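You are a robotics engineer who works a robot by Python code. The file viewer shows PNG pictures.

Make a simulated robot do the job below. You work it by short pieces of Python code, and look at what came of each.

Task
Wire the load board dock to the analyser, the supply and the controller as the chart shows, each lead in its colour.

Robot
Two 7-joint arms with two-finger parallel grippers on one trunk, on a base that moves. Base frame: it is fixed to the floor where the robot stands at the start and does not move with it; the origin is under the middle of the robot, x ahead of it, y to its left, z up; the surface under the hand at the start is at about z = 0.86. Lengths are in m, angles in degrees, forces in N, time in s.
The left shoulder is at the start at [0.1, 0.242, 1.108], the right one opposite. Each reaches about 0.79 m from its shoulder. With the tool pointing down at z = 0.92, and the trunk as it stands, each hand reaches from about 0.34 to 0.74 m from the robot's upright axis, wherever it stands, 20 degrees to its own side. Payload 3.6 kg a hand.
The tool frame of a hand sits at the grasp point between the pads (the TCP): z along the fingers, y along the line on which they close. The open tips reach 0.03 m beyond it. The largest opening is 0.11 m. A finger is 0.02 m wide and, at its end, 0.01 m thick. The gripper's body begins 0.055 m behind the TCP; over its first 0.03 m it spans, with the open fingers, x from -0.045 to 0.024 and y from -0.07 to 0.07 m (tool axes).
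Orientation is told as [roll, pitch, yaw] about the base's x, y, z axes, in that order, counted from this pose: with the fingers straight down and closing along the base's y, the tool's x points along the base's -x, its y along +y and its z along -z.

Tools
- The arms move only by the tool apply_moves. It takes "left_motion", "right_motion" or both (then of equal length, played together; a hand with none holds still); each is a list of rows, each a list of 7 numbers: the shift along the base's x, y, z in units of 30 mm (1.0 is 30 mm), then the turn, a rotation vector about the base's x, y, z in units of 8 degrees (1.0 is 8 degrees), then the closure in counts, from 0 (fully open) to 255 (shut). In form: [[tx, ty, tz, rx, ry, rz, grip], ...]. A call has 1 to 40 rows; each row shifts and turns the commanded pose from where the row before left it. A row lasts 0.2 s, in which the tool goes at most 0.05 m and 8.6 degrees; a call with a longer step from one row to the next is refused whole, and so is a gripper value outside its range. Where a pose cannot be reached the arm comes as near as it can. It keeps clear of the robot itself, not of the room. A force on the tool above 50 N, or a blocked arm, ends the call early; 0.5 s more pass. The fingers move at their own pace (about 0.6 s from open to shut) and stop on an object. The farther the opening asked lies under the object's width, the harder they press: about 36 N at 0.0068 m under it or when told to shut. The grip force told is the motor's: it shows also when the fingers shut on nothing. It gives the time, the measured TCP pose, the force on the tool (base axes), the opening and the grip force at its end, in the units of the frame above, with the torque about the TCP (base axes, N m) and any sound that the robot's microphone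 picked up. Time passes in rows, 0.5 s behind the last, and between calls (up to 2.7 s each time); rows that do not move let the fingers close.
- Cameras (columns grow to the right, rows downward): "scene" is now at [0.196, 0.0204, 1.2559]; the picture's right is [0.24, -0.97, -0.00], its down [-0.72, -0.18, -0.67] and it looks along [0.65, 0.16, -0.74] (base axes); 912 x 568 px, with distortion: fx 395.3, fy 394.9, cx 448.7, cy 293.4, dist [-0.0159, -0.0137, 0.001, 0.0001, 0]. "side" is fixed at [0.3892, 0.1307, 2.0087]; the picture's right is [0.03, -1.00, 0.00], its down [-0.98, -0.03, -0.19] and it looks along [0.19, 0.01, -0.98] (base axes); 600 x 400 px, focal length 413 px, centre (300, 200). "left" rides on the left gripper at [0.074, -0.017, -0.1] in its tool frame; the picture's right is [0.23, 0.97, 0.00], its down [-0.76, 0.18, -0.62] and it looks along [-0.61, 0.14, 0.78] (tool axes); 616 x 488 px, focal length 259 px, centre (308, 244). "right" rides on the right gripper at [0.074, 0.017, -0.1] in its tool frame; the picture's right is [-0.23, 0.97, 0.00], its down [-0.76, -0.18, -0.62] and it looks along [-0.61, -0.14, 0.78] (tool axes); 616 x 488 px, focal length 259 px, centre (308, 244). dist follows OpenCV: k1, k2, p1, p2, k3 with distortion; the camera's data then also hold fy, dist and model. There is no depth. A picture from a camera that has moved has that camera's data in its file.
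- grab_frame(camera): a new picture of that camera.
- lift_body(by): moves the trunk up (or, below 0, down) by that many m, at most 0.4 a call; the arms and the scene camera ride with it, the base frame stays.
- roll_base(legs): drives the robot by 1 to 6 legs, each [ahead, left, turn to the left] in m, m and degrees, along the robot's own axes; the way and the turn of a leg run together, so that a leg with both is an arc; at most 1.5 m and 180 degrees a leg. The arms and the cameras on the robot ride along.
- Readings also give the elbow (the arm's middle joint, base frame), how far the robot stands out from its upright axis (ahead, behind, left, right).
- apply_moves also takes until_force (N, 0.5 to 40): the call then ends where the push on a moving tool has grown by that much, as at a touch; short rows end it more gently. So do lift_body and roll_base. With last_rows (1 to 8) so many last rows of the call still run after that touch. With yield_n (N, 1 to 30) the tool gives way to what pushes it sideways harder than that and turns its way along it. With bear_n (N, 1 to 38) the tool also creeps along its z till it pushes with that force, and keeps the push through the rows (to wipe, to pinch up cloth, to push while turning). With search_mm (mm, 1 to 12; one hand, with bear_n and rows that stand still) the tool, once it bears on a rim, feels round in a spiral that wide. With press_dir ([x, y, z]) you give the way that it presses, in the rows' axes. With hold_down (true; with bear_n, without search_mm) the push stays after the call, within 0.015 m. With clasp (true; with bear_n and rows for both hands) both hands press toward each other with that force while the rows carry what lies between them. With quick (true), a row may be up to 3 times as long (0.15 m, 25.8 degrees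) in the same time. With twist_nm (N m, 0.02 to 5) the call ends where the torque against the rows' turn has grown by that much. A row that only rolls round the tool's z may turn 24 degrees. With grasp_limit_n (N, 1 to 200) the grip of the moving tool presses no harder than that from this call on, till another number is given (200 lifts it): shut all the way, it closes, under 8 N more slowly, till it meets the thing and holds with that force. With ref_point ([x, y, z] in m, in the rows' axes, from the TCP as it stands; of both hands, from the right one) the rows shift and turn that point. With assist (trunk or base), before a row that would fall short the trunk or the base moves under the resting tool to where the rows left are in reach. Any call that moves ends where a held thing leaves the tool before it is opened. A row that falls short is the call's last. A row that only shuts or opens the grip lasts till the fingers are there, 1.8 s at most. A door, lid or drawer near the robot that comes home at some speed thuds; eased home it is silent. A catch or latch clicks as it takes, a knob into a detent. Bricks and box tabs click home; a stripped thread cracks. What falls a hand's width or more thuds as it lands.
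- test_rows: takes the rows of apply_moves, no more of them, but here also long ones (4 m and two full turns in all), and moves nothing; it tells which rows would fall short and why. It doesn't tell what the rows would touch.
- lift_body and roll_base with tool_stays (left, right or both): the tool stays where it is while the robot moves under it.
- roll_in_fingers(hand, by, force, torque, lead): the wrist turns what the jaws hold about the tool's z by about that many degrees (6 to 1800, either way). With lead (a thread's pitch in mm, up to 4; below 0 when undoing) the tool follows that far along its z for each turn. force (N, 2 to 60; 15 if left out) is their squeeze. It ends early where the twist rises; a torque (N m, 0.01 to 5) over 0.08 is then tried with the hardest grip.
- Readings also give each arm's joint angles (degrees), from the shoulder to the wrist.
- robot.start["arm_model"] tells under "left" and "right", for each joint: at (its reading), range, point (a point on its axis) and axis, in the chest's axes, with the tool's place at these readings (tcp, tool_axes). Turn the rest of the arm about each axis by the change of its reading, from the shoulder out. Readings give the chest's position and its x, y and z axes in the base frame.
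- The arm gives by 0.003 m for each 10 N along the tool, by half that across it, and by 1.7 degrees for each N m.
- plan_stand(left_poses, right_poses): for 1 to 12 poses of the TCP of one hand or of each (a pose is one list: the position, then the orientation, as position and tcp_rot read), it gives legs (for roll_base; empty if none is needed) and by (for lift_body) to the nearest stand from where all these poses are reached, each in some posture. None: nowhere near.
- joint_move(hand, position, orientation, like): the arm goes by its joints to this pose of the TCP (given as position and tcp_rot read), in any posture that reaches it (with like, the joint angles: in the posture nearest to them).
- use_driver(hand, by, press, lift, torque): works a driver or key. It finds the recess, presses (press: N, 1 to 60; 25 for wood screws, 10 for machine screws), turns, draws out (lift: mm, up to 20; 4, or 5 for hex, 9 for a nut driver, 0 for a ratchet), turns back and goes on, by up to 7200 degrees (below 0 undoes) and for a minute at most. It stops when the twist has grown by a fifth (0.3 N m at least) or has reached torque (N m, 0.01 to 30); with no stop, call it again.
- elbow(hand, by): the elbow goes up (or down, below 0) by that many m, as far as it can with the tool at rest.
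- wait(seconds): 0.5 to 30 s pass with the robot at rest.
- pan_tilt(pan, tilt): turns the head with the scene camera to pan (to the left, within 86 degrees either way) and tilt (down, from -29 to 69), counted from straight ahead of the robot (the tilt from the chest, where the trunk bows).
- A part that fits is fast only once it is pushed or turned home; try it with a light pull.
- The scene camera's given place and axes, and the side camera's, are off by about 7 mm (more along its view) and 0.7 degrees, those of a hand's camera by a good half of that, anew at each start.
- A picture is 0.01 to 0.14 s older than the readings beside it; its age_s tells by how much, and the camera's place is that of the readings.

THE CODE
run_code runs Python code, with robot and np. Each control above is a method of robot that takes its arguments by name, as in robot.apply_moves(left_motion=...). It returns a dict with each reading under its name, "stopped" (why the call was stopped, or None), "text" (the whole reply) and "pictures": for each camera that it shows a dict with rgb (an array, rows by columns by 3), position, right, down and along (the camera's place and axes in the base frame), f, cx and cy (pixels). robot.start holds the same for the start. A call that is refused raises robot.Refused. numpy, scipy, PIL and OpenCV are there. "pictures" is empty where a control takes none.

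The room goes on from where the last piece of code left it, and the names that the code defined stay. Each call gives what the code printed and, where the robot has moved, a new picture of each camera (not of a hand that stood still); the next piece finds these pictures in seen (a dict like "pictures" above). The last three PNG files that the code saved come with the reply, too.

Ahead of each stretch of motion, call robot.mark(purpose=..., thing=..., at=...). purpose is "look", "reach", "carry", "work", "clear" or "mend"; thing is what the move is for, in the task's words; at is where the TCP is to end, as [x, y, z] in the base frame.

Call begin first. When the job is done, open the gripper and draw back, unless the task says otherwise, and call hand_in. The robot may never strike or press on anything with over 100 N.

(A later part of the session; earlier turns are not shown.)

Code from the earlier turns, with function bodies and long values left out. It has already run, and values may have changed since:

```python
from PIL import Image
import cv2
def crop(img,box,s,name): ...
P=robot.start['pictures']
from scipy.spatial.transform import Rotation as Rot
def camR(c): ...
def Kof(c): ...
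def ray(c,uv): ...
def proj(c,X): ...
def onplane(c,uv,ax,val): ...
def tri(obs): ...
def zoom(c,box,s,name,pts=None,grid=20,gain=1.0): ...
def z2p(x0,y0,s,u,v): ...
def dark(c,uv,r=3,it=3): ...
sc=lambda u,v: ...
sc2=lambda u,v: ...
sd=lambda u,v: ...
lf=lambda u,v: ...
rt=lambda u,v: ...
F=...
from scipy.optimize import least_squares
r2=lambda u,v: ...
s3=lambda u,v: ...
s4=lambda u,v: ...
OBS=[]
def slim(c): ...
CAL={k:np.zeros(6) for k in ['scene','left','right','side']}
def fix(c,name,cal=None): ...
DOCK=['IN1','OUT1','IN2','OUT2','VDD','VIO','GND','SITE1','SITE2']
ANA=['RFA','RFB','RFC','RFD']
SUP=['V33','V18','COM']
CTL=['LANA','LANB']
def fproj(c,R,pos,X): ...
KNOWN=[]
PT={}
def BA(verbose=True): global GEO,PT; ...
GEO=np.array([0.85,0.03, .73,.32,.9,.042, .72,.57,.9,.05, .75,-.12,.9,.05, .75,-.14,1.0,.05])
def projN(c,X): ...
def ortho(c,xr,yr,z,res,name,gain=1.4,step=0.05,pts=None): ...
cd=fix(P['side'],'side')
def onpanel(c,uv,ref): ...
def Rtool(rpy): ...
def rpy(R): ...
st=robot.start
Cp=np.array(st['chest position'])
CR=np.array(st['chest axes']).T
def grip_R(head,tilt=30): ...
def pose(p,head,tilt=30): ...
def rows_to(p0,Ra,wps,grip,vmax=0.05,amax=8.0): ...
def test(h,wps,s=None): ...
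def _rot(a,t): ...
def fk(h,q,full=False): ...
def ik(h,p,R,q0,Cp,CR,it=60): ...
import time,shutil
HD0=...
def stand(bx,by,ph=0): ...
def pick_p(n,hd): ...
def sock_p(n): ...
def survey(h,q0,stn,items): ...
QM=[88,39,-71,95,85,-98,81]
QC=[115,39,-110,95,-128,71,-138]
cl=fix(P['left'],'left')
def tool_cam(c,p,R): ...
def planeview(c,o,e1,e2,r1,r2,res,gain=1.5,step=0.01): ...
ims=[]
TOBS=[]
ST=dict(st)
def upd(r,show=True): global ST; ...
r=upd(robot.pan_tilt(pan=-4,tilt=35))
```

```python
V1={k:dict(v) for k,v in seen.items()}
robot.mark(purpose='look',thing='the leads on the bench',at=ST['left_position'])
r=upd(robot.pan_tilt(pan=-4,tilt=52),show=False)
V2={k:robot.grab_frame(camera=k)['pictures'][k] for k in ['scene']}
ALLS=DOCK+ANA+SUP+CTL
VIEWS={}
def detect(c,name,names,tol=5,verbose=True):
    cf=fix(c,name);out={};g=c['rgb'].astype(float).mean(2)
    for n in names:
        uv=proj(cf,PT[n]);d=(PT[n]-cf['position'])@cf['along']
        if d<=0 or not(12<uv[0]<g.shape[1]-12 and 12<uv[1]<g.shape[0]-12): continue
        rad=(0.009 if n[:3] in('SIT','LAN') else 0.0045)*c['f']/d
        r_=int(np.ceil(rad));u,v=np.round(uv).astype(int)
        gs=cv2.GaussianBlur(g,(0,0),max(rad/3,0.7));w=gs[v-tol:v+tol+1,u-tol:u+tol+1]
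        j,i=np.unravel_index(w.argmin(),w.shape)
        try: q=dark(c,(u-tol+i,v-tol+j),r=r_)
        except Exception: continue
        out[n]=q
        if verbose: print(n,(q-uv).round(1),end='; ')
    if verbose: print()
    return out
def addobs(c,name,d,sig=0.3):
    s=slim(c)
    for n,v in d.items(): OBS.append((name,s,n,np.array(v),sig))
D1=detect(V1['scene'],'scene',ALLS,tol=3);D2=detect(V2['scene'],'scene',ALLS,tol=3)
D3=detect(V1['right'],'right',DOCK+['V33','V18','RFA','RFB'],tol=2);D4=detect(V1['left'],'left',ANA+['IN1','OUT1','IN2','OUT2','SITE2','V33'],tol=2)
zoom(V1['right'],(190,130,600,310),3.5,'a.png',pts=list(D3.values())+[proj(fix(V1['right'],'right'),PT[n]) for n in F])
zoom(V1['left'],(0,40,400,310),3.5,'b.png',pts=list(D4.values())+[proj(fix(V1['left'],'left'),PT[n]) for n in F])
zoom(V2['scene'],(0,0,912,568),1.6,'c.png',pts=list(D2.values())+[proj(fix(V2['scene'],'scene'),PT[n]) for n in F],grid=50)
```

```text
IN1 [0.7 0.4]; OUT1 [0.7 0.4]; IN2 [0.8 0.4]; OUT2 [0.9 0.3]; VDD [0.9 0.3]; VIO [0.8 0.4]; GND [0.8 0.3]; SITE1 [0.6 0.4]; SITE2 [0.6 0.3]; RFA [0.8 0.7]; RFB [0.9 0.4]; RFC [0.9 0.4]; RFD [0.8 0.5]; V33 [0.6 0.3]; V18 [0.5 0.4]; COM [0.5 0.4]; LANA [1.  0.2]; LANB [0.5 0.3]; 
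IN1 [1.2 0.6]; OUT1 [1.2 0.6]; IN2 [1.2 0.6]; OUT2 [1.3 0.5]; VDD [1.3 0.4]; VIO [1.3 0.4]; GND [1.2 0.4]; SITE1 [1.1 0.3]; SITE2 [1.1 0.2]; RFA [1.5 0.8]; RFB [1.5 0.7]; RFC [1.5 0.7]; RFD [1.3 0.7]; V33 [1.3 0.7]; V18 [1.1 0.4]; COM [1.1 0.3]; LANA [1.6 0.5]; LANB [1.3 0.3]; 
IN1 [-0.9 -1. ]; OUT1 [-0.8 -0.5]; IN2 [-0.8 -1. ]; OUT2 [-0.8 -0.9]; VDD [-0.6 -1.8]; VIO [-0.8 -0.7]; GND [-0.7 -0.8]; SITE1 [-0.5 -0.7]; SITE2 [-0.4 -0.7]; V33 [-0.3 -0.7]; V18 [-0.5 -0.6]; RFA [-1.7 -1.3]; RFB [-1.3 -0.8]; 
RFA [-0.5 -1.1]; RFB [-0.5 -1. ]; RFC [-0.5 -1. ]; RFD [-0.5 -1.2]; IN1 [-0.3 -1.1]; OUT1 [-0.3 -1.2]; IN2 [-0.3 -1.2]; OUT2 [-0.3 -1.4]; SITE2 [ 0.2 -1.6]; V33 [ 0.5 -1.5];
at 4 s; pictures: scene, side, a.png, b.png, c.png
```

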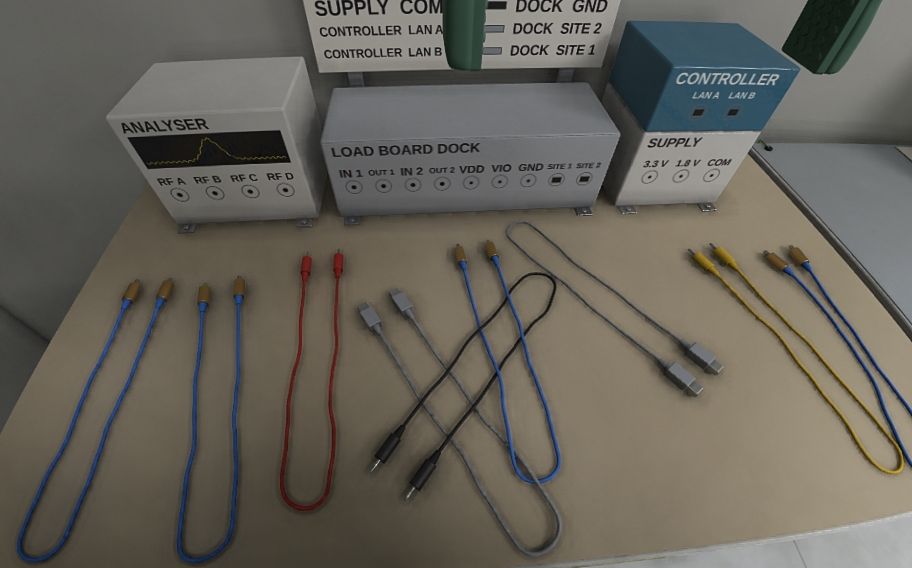

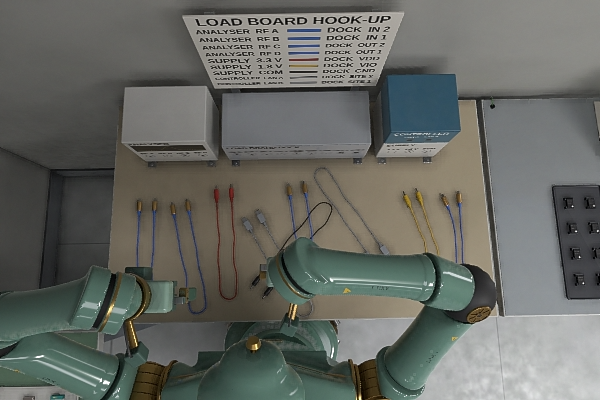

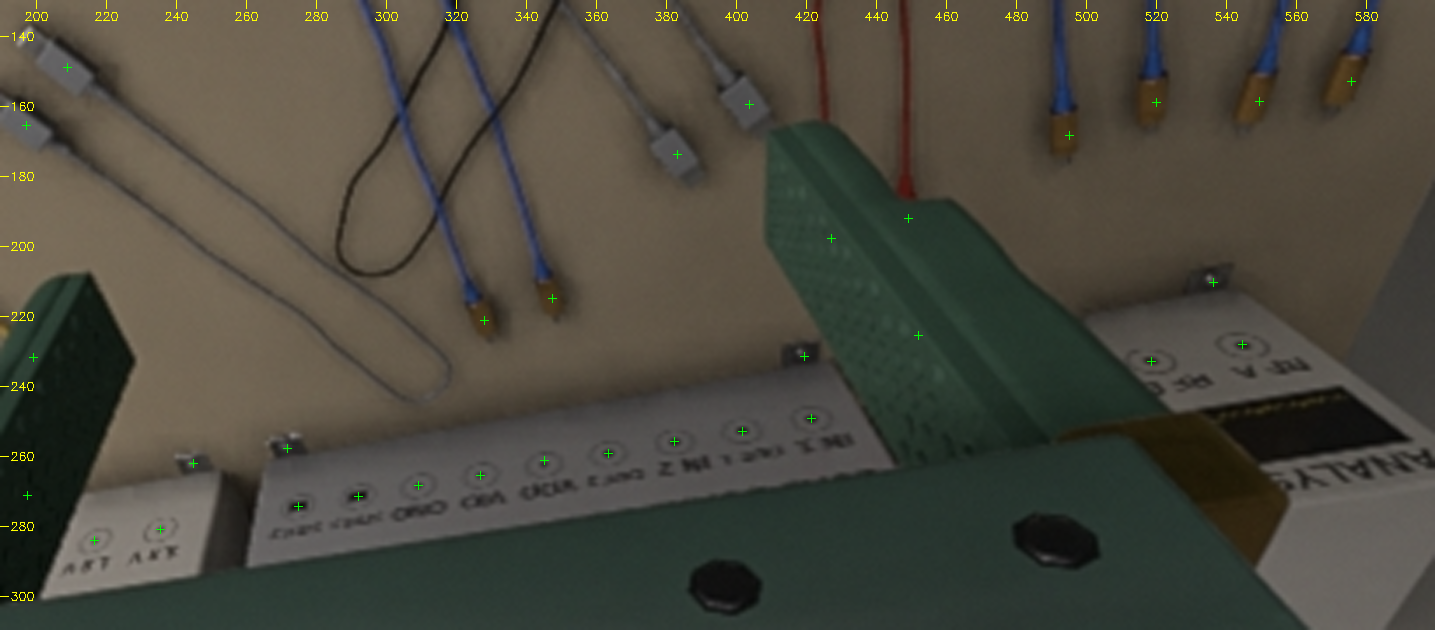

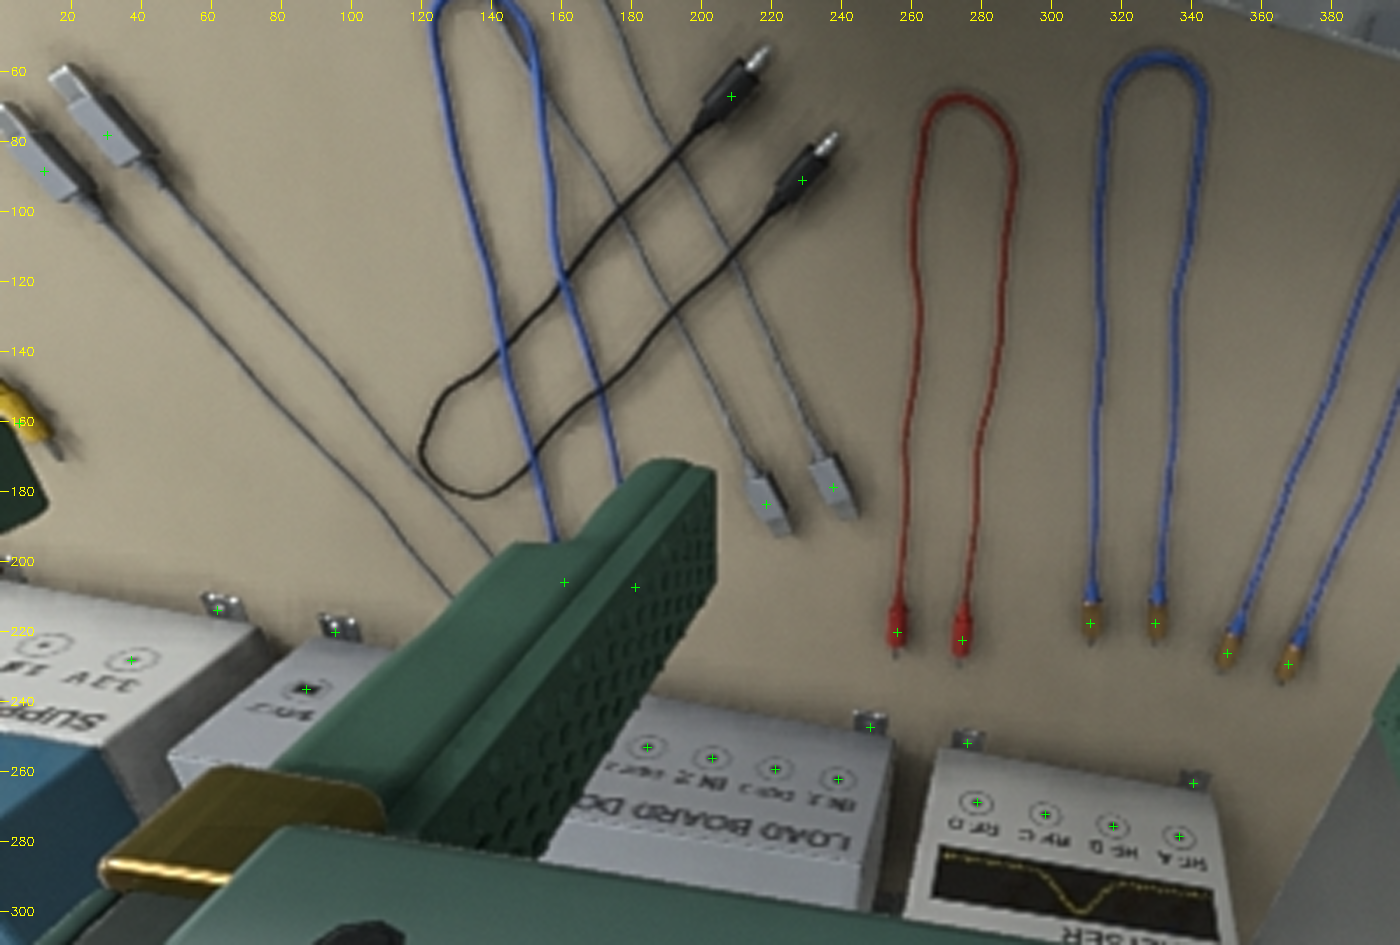

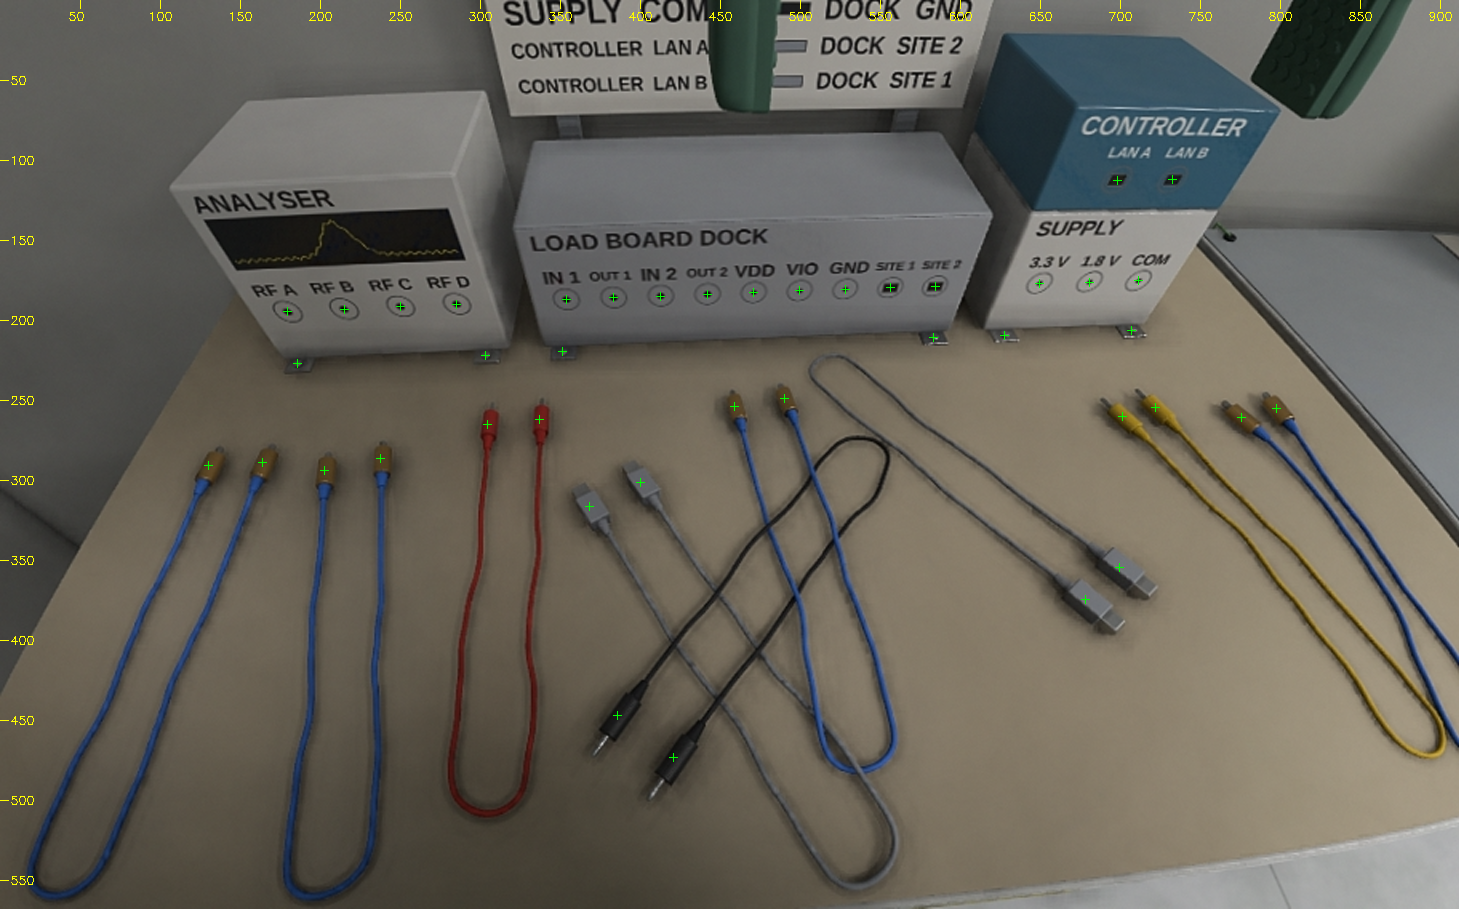

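```python
addobs(V1['scene'],'scene',D1);addobs(V2['scene'],'scene',D2)
D3.pop('VDD');addobs(V1['right'],'right',D3,0.4);addobs(V1['left'],'left',D4,0.4)
PADP=np.array([0.,0.0096,0.0295]);NUI={}
def BA(verbose=True):
    global GEO,PADP
    names=sorted(set(o[2] for o in OBS)-set(ALLS));cams=list(CAL)
    vkey=lambda o:(o[0],)+tuple(np.round(o[1]['position'],4))+tuple(np.round(o[1]['along'],4))
    views=sorted(set(vkey(o) for o in OBS));grp={v:[o for o in OBS if vkey(o)==v] for v in views}
    for n in names:
        if n not in PT:
            oo=[(fix(o[1],o[0]),o[3]) for o in OBS if o[2]==n]
            PT[n]=tri(oo)[0] if len(oo)>1 else onplane(oo[0][0],oo[0][1],2,0.86)
    x0=np.concatenate([CAL[k] for k in cams]+[GEO,PADP]+[PT[n] for n in names]+[NUI.get(v,np.zeros(6)) for v in views])
    pre=[(v,grp[v][0][1],camR(grp[v][0][1]),[o[2] for o in grp[v]],np.array([o[3] for o in grp[v]]),np.array([o[4] for o in grp[v]])) for v in views]
    TR=[camR(o[1]) for o in TOBS]
    n0=45;n1=n0+3*len(names)
    def unpack(x):
        cal={k:x[6*i:6*i+6] for i,k in enumerate(cams)};g=x[24:42];pad=x[42:45]
        pts={n:x[n0+3*i:n0+3+3*i] for i,n in enumerate(names)}
        u=np.array([np.sin(g[1]),-np.cos(g[1]),0])
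        for j,gr in enumerate([DOCK,ANA,SUP,CTL]):
            for i,n in enumerate(gr): pts[n]=g[2+4*j:5+4*j]+u*g[5+4*j]*i
        return cal,g,pad,pts,x[n1:].reshape(-1,6)
    ex=lambda w:cv2.Rodrigues(np.array(w,float))[0]
    def res(x,det=False):
        cal,g,pad,pts,nu=unpack(x);r=[];E={k:ex(cal[k][:3]) for k in cams};D=[]
        for (v,c,R,ns,uv,sg),e in zip(pre,nu):
            X=np.array([pts[n] for n in ns]).T
            Y=E[v[0]]@R@ex(e[:3])@(X-(c['position']+R.T@cal[v[0]][3:]+e[3:])[:,None])
            d=(fproj(c,np.eye(3),0,Y).T-uv);D.append((v,ns,d,e))
            r.extend((d/sg[:,None]).ravel());r.extend(e[:3]/np.radians(0.07));r.extend(e[3:]/0.0006)
        for o,R in zip(TOBS,TR):
            r.extend((fproj(o[1],E[o[0]]@R,o[1]['position']+R.T@cal[o[0]][3:],np.array([pad[0]+o[2]*pad[1],o[3],pad[2]]))-o[4])/0.7)
        r.extend((pad-[0,0.0097,0.0297])/[0.0004,0.0004,0.0005])
        for k in cams:
            s=1 if k in('scene','side') else .55
            r.extend(cal[k][:3]/np.radians(.5*s)); r.extend(cal[k][3:]/(np.array([.005,.005,.007])*s))
        for n in names:
            if n[0]=='k': r.append((pts[n][2]-g[0]-0.003)/0.001)
            elif n in F: r.append((pts[n][2]-g[0]-0.007)/0.001)
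        nr=np.array([np.cos(g[1]),np.sin(g[1]),0])
        for n in ['RFA','V33','LANA']: r.append((pts[n]-pts['IN1'])@nr/0.0005)
        for n,ax,v,s in KNOWN: r.append(((g[0] if n=='table' else pts[n][ax])-v)/s)
        return (np.array(r),D) if det else np.array(r)
    sol=least_squares(res,x0,x_scale=0.01,loss='soft_l1',f_scale=2,max_nfev=25)
    cal,GEO,PADP,pts,nu=unpack(sol.x);CAL.update(cal);PT.update(pts);NUI.update(dict(zip(views,nu)))
    r,D=res(sol.x,True)
    if verbose:
        print('rms %.2f'%np.sqrt(np.mean(r**2)),'pad',PADP)
        for k in cams: print(k,np.degrees(cal[k][:3]).round(2),(cal[k][3:]*1000).round(1))
        print('table %.4f yaw %.2f'%(GEO[0],np.degrees(GEO[1])));print(GEO[2:].reshape(4,4))
        for v,ns,d,e in D:
            bad=[(n,x.round(1)) for n,x in zip(ns,d) if np.abs(x).max()>1.5]
            if bad or verbose>1: print(' ',v[0],np.degrees(e[:3]).round(2),(e[3:]*1000).round(1),bad)
    return sol
t=time.time();sol=BA(2);print(time.time()-t)
print({n:PT[n].round(4).tolist() for n in F if n[0]!='k'})
c2=fix(V2['scene'],'scene')
ims=[ortho(c2,(PT[n][0]-.035,PT[n][0]+.035),(PT[n][1]-.025,PT[n][1]+.025),0.863,0.00016,None,step=0.01,pts=[PT[n]]) for n in ['b2a','b2b','red2','g1b']]
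Image.fromarray(np.hstack([i[:435,:310] for i in ims])).save('a.png')
```

```text
rms 0.34 pad [0.0001 0.0096 0.0297]
scene [ 0.07 -0.2   0.73] [  2.  -10.3   0.7]
left [-0.44  0.2   0.32] [ 2.4 -2.5  5.9]
right [ 0.13 -0.17  0.3 ] [-0.5  3.7  0.1]
side [ 0.19 -0.1  -0.44] [1.5 1.6 2.3]
table 0.8572 yaw 2.24
[[ 0.7171  0.3106  0.9115  0.0411]
 [ 0.7078  0.5494  0.9114  0.0482]
 [ 0.7337 -0.1159  0.9114  0.048 ]
 [ 0.7347 -0.14    1.0095  0.048 ]]
  left [-0.   -0.05  0.02] [-0.   0.  -0.4] []
  left [ 0.03  0.03 -0.02] [ 0.2 -0.1  0.1] []
  right [ 0.02 -0.02 -0.01] [-0.2 -0.  -0.2] []
  right [-0.03  0.02 -0.01] [-0.2  0.1  0.5] []
  scene [ 0.03 -0.    0.02] [ 0.1 -0.4  0.1] []
  scene [-0.01  0.02 -0.01] [0.1 0.2 0.2] []
  scene [-0.01 -0.02 -0.01] [-0.   0.2 -0.2] []
  side [ 0.   -0.    0.01] [-0. -0. -0.] []
2.980405330657959
{'red1': [0.6144, 0.3705, 0.8641], 'red2': [0.619, 0.3284, 0.864], 'blk1': [0.3755, 0.248, 0.864], 'blk2': [0.3504, 0.2142, 0.8642], 'b3a': [0.6293, 0.165, 0.8641], 'b3b': [0.6374, 0.1218, 0.8642], 'g2a': [0.442, -0.0664, 0.8642], 'g2b': [0.4664, -0.1008, 0.8644], 'y1': [0.6103, -0.1667, 0.8641], 'y2': [0.6206, -0.2015, 0.8641], 'b4a': [0.6084, -0.2739, 0.8639], 'b4b': [0.6183, -0.3133, 0.8642], 'b1a': [0.5761, 0.585, 0.8642], 'b1b': [0.5783, 0.5423, 0.8641], 'b2a': [0.5686, 0.4895, 0.8643], 'b2b': [0.5791, 0.4486, 0.8644], 'g1a': [0.5288, 0.2789, 0.8642], 'g1b': [0.5498, 0.2417, 0.8642]}
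at 4 s; pictures: a.png
```

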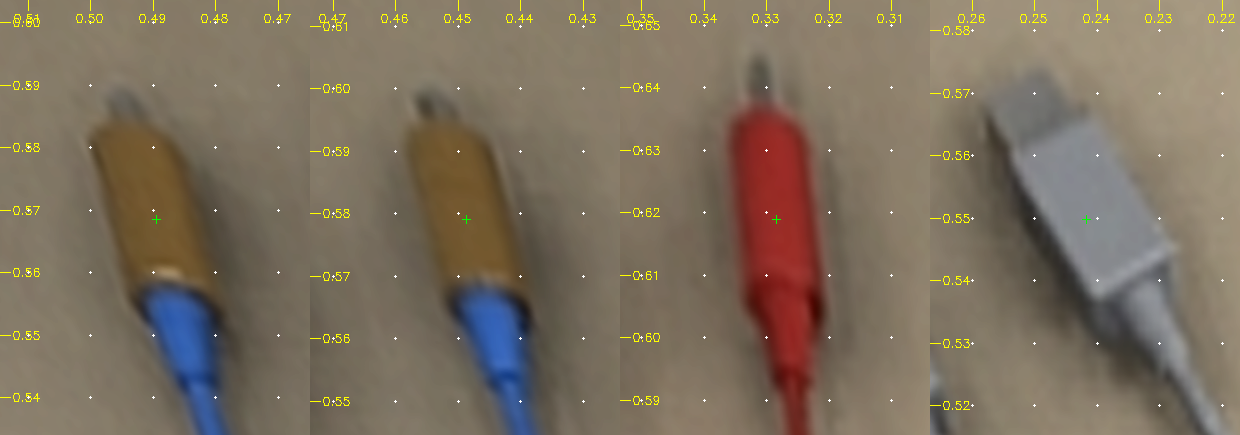

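```python
from scipy.spatial.transform import Slerp
YAW=lambda:np.degrees(GEO[1])
def cnt(gap): return float(np.clip(255*(1-gap/0.11),0,255))
CMD={'left':[np.array([0.3518,0.3806,1.2703]),Rtool([0,0,1.8]),0.],'right':[np.array([0.3952,0.1267,1.236]),Rtool([0,0.1,1.7]),0.]}
def hv(hd): return np.array([np.cos(np.radians(hd)),np.sin(np.radians(hd)),0.])
UP=np.array([0,0,1.])
def mkpath(h,wps,v=0.04,w=7.5,n=None,rnd=0.05,ease=(2,3),start=None):
    """wps: list of (p,R or None,grip or None); returns list of (p,R,g) per row"""
    p0,Ra,g0=start or CMD[h];Ps=[np.array(p0)];Rs=[Ra];G=[g0]
    for wp in wps:
        Ps.append(np.array(wp[0],float));Rs.append(wp[1] if len(wp)>1 and wp[1] is not None else Rs[-1]);G.append(wp[2] if len(wp)>2 and wp[2] is not None else G[-1])
    Ps=np.array(Ps);m=len(Ps)-1;sl=Slerp(np.arange(m+1),Rot.from_matrix(Rs))
    us=np.linspace(0,m,60*m+1);X=np.stack([np.interp(us,np.arange(m+1),Ps[:,k]) for k in range(3)],1)
    Ls=np.linalg.norm(np.diff(Ps,axis=0),axis=1)
    for i in range(1,m):
        if min(Ls[i-1],Ls[i])<1e-4: continue
        d=min(rnd,Ls[i-1]*.5,Ls[i]*.5);a,b=d/Ls[i-1],d/Ls[i]
        A=Ps[i]+(Ps[i-1]-Ps[i])*a;B=Ps[i]+(Ps[i+1]-Ps[i])*b
        k=(us>i-a)&(us<i+b);t=np.where(us[k]<i,.5*(us[k]-i+a)/a,.5+.5*(us[k]-i)/b)[:,None]
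        X[k]=(1-t)**2*A+2*t*(1-t)*Ps[i]+t*t*B
    RR=sl(us);ds=np.maximum(np.linalg.norm(np.diff(X,axis=0),axis=1)/v,np.degrees((RR[1:]*RR[:-1].inv()).magnitude())/w)+1e-9
    s=np.r_[0,np.cumsum(ds)]
    if n is None: n=max(2,int(np.ceil(s[-1]+(ease[0]+ease[1])/2)))
    k=np.arange(n);sp=np.minimum(1,np.minimum((k+1)/(ease[0]+1),(n-k)/(ease[1]+1)));sk=np.cumsum(sp)/sp.sum()*s[-1]
    uk=np.clip(np.interp(sk,s,us),0,m);Xk=np.stack([np.interp(sk,s,X[:,j]) for j in range(3)],1)
    return [(Xk[i],sl(uk[i]).as_matrix(),float(np.interp(uk[i],np.arange(m+1),G))) for i in range(n)]
def torows(h,path):
    p,R,_=CMD[h];rows=[]
    for p1,R1,g in path:
        rows.append([float(x) for x in np.r_[(p1-p)/0.03,np.degrees(Rot.from_matrix(R1@R.T).as_rotvec())/8,round(g)]]);p,R=p1,R1
    return rows
def meas(h): return np.array(ST[h+'_position']),Rtool(ST[h+'_tcp_rot'])
def run(paths,check=True,show=True,**kw):
    n=max(len(p) for p in paths.values())
    paths={h:p+[p[-1]]*(n-len(p)) for h,p in paths.items()}
    mo={h+'_motion':torows(h,p) for h,p in paths.items()}
    if check:
        t=robot.test_rows(**mo)['text']
        if 'every row is in reach' not in t or 'short' in t: print('NOT RUN:',t);return None
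    r=upd(robot.apply_moves(**mo,**kw),show=(list(paths)[0] if len(paths)==1 else True) if show else False)
    for h,p in paths.items():
        pm,Rm=meas(h)
        if r['stopped']: CMD[h]=[pm,Rm,p[-1][2]]
        else:
            CMD[h]=list(p[-1])
            if show: print('  meas-cmd',h,((pm-p[-1][0])*1000).round(1),np.degrees(Rot.from_matrix(Rm@p[-1][1].T).as_rotvec()).round(2))
    return r
def dry(paths):
    n=max(len(p) for p in paths.values())
    return robot.test_rows(**{h+'_motion':torows(h,p+[p[-1]]*(n-len(p))) for h,p in paths.items()})['text']
def hold(h,n,g=None): return [(CMD[h][0],CMD[h][1],CMD[h][2] if g is None else g)]*n
FW=0.014
def grasp_tcp(c,hd,fw=FW): 
    p=np.array(c,float)-fw*hv(hd);p[2]=GEO[0]+0.0315;return p
def mark(pu,th,at): robot.mark(purpose=pu,thing=th,at=[round(float(x),4) for x in at])
hd=12;g=grasp_tcp(PT['b2a'],hd);pre=g+[-0.008,-0.002,0.04]
mark('reach','blue lead for RF B',g)
r=run({'left':mkpath('left',[(pre+[-0.03,-0.01,0.08],grip_R(hd),cnt(0.04)),(pre,None,cnt(0.03))])})
```

```text
t 7.7 stopped: None
  > left joints allow a turn about the tool's z of: [70.0, -310.0]
  left [0.5466, 0.4869, 0.9281] [-0.5, -30.0, 12.4] F [0.0, 0.2, 0.1] T [-0.01, 0.01, 0.03] gap 0.0299 gf 0.1 q [ 108   64  -99  130 -149   94 -127]
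  meas-cmd left [-0.3  2.3 -0.6] [-0.42 -0.09  0.15]
at 8 s; pictures: scene, left, side
```

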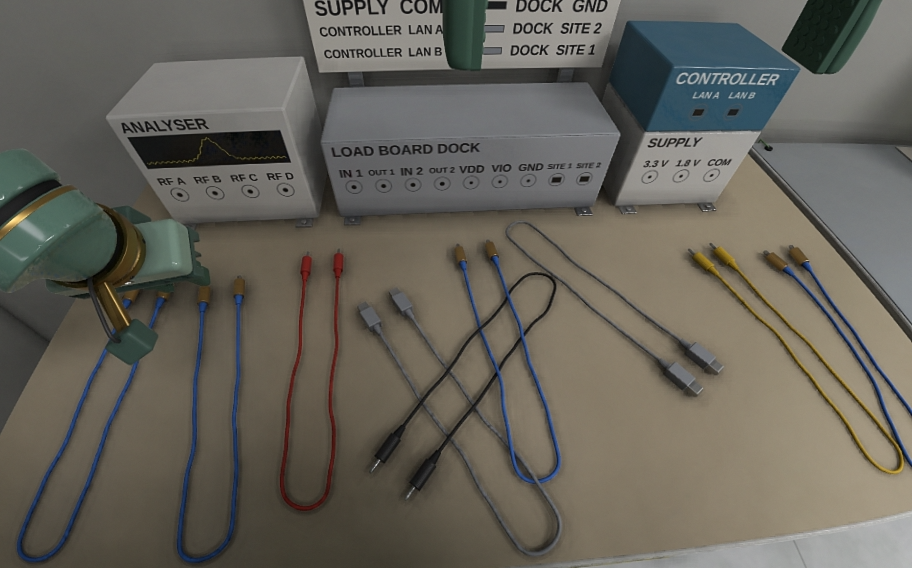

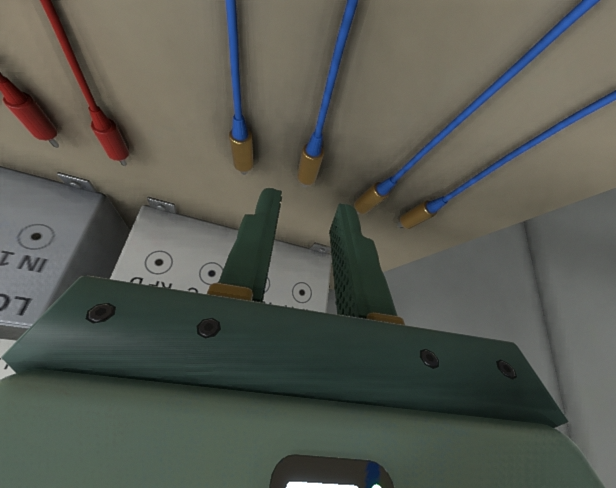

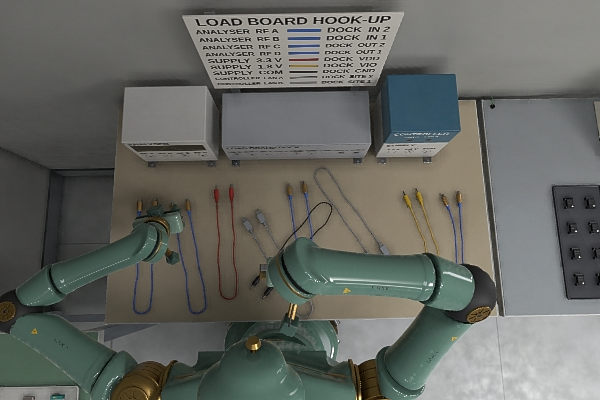

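```python
DIM={'rf':dict(L=0.024,r=0.007,pl=0.010,pr=0.003,bl=0.013),'ban':dict(L=0.024,r=0.007,pl=0.014,pr=0.002,bl=0.013),'lan':dict(L=0.028,w=0.009,hh=0.007,pl=0.012,pw=0.00675,ph=0.004,bl=0.012)}
def plug_lines(kind,c,a,up=UP):
    d=DIM[kind];a=np.array(a)/np.linalg.norm(a);s=np.cross(up,a);s/=np.linalg.norm(s);u=np.cross(a,s);c=np.array(c);out=[]
    t=np.linspace(0,2*np.pi,25)[:,None]
    ring=lambda x,r:c+a*x+r*(np.cos(t)*s+np.sin(t)*u)
    rect=lambda x,w,h:np.array([c+a*x+i*w*s+j*h*u for i,j in[(1,1),(1,-1),(-1,-1),(-1,1),(1,1)]])
    L=d['L']
    if kind=='lan':
        A,B=rect(-L/2,d['w'],d['hh']),rect(L/2,d['w'],d['hh']);out+=[A,B]+[np.array([A[i],B[i]]) for i in range(4)]+[rect(L/2+d['pl'],d['pw'],d['ph'])]
    else: out+=[ring(-L/2,d['r']),ring(L/2,d['r']),ring(L/2+d['pl'],d['pr'])]
    out.append(ring(-L/2-d['bl'],0.003));return out
def pad_lines(p,R,gap):
    return [np.array([p+R@[x,sy*gap/2,z] for x,z in[(.0096,0),(.0096,.0297),(-.0096,.0297),(-.0096,0)]]) for sy in(-1,1)]
def view(c,ctr,half,s,lines=(),pts=(),gain=1.5,flip=False):
    u,v=ctr;x0,y0=int(round(u))-half,int(round(v))-half
    M=np.array([[s,0,(.5-x0)*s-.5],[0,s,(.5-y0)*s-.5]],float)
    im=cv2.warpAffine(c['rgb'],M,(int(2*half*s),int(2*half*s)),flags=cv2.INTER_CUBIC)
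    im=np.clip(im.astype(float)*gain,0,255).astype(np.uint8)
    f=lambda q:q@M[:,:2].T+M[:,2]
    for l in lines: cv2.polylines(im,[np.round(f(projN(c,l))*16).astype(np.int32)],False,(0,255,0),1,cv2.LINE_AA,4)
    for p in pts: cv2.drawMarker(im,tuple(np.round(f(projN(c,np.array(p)))).astype(int).tolist()),(255,0,255),cv2.MARKER_CROSS,9,1)
    for k in range((x0//10+1)*10,x0+2*half,10):
        a=int(f(np.array([k,0.]))[0]);cv2.line(im,(a,0),(a,5),(255,255,0),1)
        if k%20==0 or half<35: cv2.putText(im,str(k),(a-12,16),0,.35,(255,255,0),1)
    for k in range((y0//10+1)*10,y0+2*half,10):
        a=int(f(np.array([0.,k]))[1]);cv2.line(im,(0,a),(5,a),(255,255,0),1)
        if k%20==0 or half<35: cv2.putText(im,str(k),(6,a+4),0,.35,(255,255,0),1)
    return im
def save(ims,name='a.png'):
    H=max(i.shape[0] for i in ims);Image.fromarray(np.hstack([np.pad(i,((0,H-i.shape[0]),(0,4),(0,0))) for i in ims])).save(name)
V3={k:dict(v) for k,v in seen.items()}
D=detect(V3['left'],'left',['RFA','RFC','RFD','IN1'],tol=4);addobs(V3['left'],'left',D,0.3)
BA()
cl=fix(V3['left'],'left');c2=fix(V2['scene'],'scene')
ls=plug_lines('rf',PT['b2a'],hv(12))+plug_lines('rf',PT['b2b'],hv(10))+plug_lines('ban',PT['red2'],hv(4))+plug_lines('ban',PT['red1'],hv(4))+plug_lines('rf',PT['b1b'],hv(2))
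save([view(cl,(300,175),70,6,ls+pad_lines(*meas('left'),0.03),gain=1.7),view(c2,(222,292),32,9,ls)])
save([view(cl,(70,120),65,6,ls,gain=1.7),view(cl,(310,165),30,13,gain=1.9)],'b.png')
```

```text
RFA [0.2 2.8]; RFC [-0.   2.7]; RFD [-0.   2.8]; IN1 [0.5 2.8]; 
rms 0.36 pad [0.0003 0.0097 0.0296]
scene [-0.03 -0.15  0.75] [  1.9 -10.9   0.2]
left [-0.31  0.2   0.39] [ 2.5 -2.9  5.6]
right [ 0.27 -0.28  0.3 ] [-0.8  3.4 -0.3]
side [ 0.15 -0.05 -0.39] [1.9 1.6 1.7]
table 0.8591 yaw 2.30
[[ 0.7169  0.3111  0.9136  0.041 ]
 [ 0.7072  0.5493  0.9139  0.0481]
 [ 0.7341 -0.1148  0.9134  0.048 ]
 [ 0.735  -0.139   1.0113  0.0479]]
at 8 s; pictures: a.png, b.png
```

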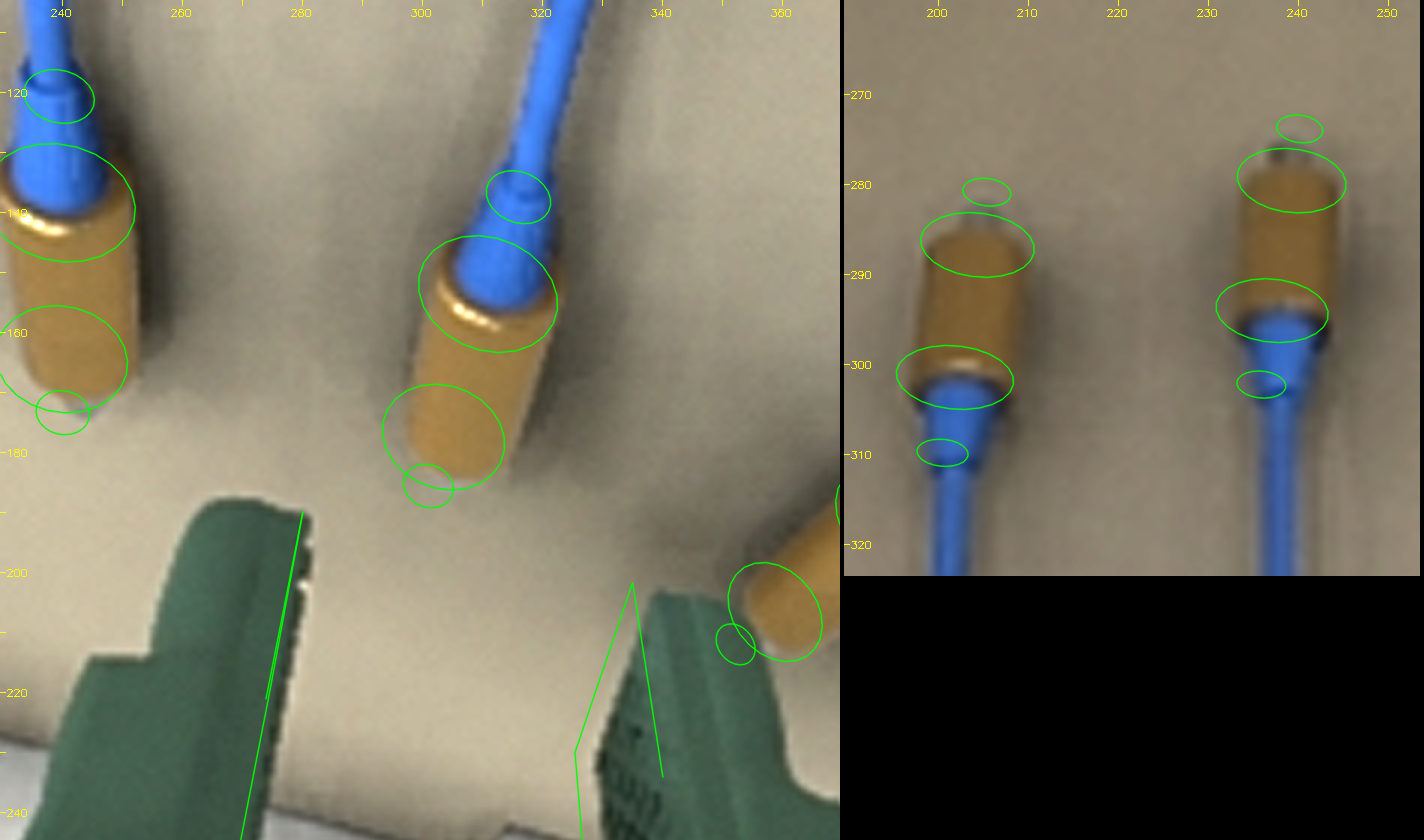

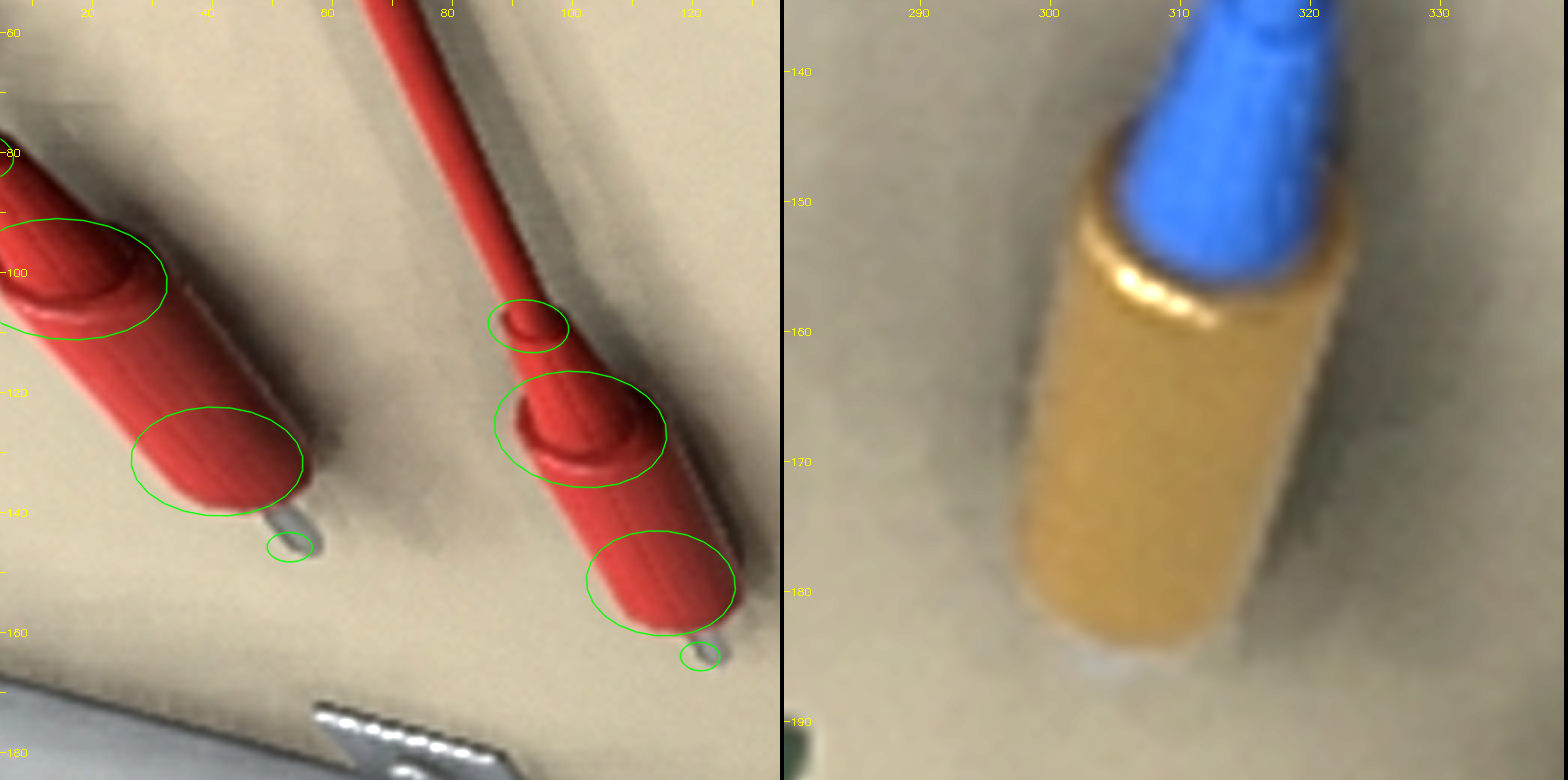

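```python
DIM['rf'].update(r=0.0065,pl=0.009,pr=0.0028);DIM['ban'].update(r=0.0065)
tc0=slim(tool_cam(V3['left'],*meas('left')))
TOBS=[(a,b,c,np.sign(d)*0.056,e) for a,b,c,d,e in TOBS]
TOBS+=[('left',tc0,1,0.016,np.array([338.75,202.9])),('left',tc0,-1,0.016,np.array([329.1,232.1])),('left',tc0,1,-0.016,np.array([280.0,189.9]))]
BA()
cl=fix(V3['left'],'left')
cb=onplane(cl,(309.3,164.0),2,GEO[0]+0.0065);print(cb,PT['b2a'])
g=grasp_tcp(cb,12)
off=meas('left')[0]-CMD['left'][0]
mark('reach','blue lead for RF B',g)
pth=mkpath('left',[(g+[0,-0.001,0.006],grip_R(12))],v=0.02,ease=(0,1))
pth+=mkpath('left',[(g+[0,-0.001,-0.005],)],v=0.003,ease=(0,0),start=pth[-1])
r=run({'left':pth},until_force=3)
print(g)
```

```text
rms 0.41 pad [0.0001 0.0098 0.0297]
scene [ 0.   -0.15  0.78] [  2.2 -11.1  -1.5]
left [-0.35  0.15  0.42] [ 1.9 -2.9  3.7]
right [ 0.22 -0.21  0.34] [-0.6  3.9 -2.5]
side [ 0.2  -0.09 -0.36] [1.7 1.8 0.6]
table 0.8605 yaw 2.34
[[ 0.7155  0.3107  0.9147  0.041 ]
 [ 0.7056  0.5488  0.9149  0.0481]
 [ 0.7329 -0.1152  0.9146  0.048 ]
 [ 0.7339 -0.1394  1.0125  0.048 ]]
[0.5645 0.4892 0.867 ] [0.567  0.489  0.8676]
t 10.4 stopped: stopped in row 7 (left hand): the force on the tool changed by as much as was asked; the commanded pose now lies on the row's line, as far along as the tool got
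  > left joints allow a turn about the tool's z of: [70.0, -310.0]
  > stopped in row 7 (left hand): the force on the tool changed by as much as was asked; the commanded pose now lies on the row's line, as far along as the tool got
  left [0.5505, 0.4866, 0.8908] [-0.4, -30.1, 12.3] F [-1.4, 0.5, 2.1] T [0.03, 0.0, 0.02] gap 0.0301 gf 0.1 q [ 103   62 -101  128 -154   90 -124]
[0.5508 0.4863 0.892 ]
at 10 s; pictures: scene, left, side
```

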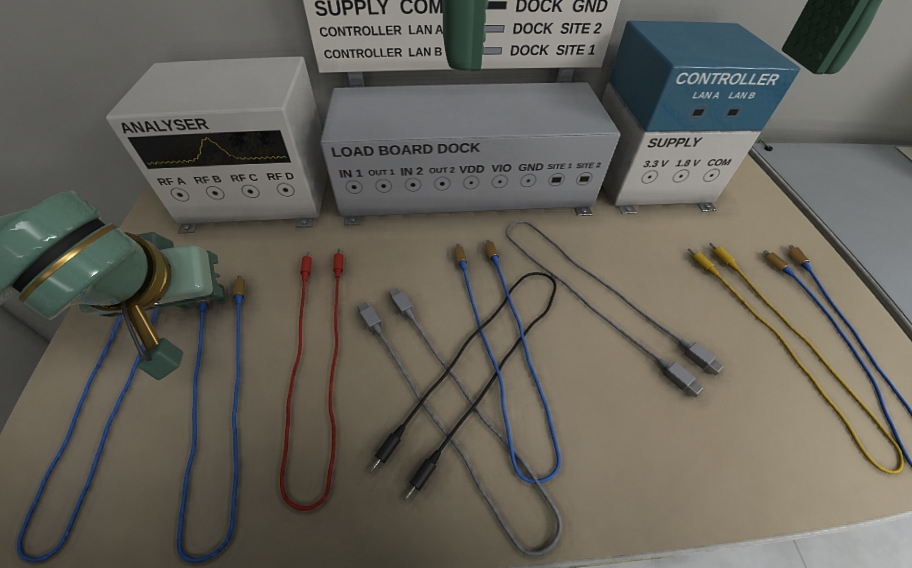

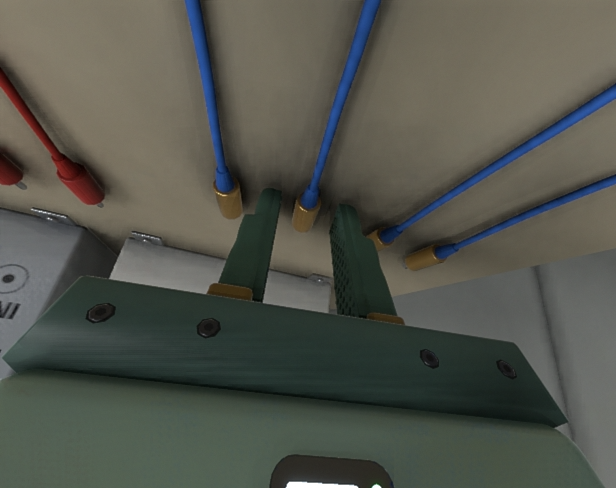

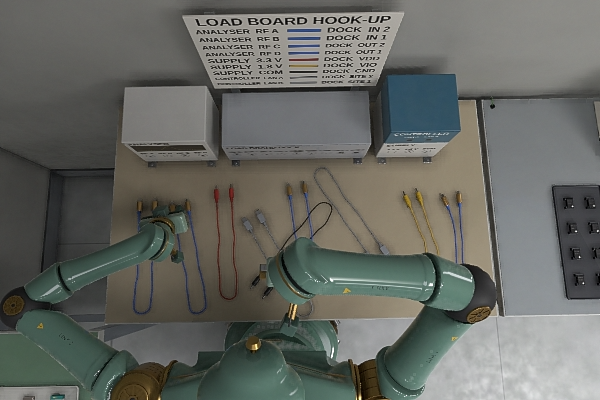

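```python
KNOWN.append(('table',2,0.8603,0.0006))
V4={k:dict(v) for k,v in seen.items()}
cl=fix(V4['left'],'left')
ims=[view(cl,(305,210),40,7,plug_lines('rf',cb,hv(12))+pad_lines(*meas('left'),0.032),gain=2)]
p,R,_=CMD['left'];p1=p+[0,0,0.0012]
mark('reach','blue lead for RF B',p1)
r=run({'left':[(p1,R,255)]},show='left')
c=robot.grab_frame(camera='left')['pictures']['left'];V5=dict(c)
cl=fix(c,'left')
ims.append(view(cl,(305,210),40,7,plug_lines('rf',cb,hv(12)),gain=2));save(ims)
```

```text
t 11.1 stopped: None
  > left joints allow a turn about the tool's z of: [70.0, -310.0]
  left [0.5504, 0.4867, 0.8911] [-0.3, -30.0, 12.3] F [-0.1, 0.6, -0.3] T [-0.01, 0.04, 0.05] gap 0.0113 gf 36.4 q [ 103   63 -101  129 -154   90 -124]
  meas-cmd left [-0.1  0.1 -0.9] [0.06 0.12 0.05]
at 11 s; pictures: scene, left, side, a.png
```

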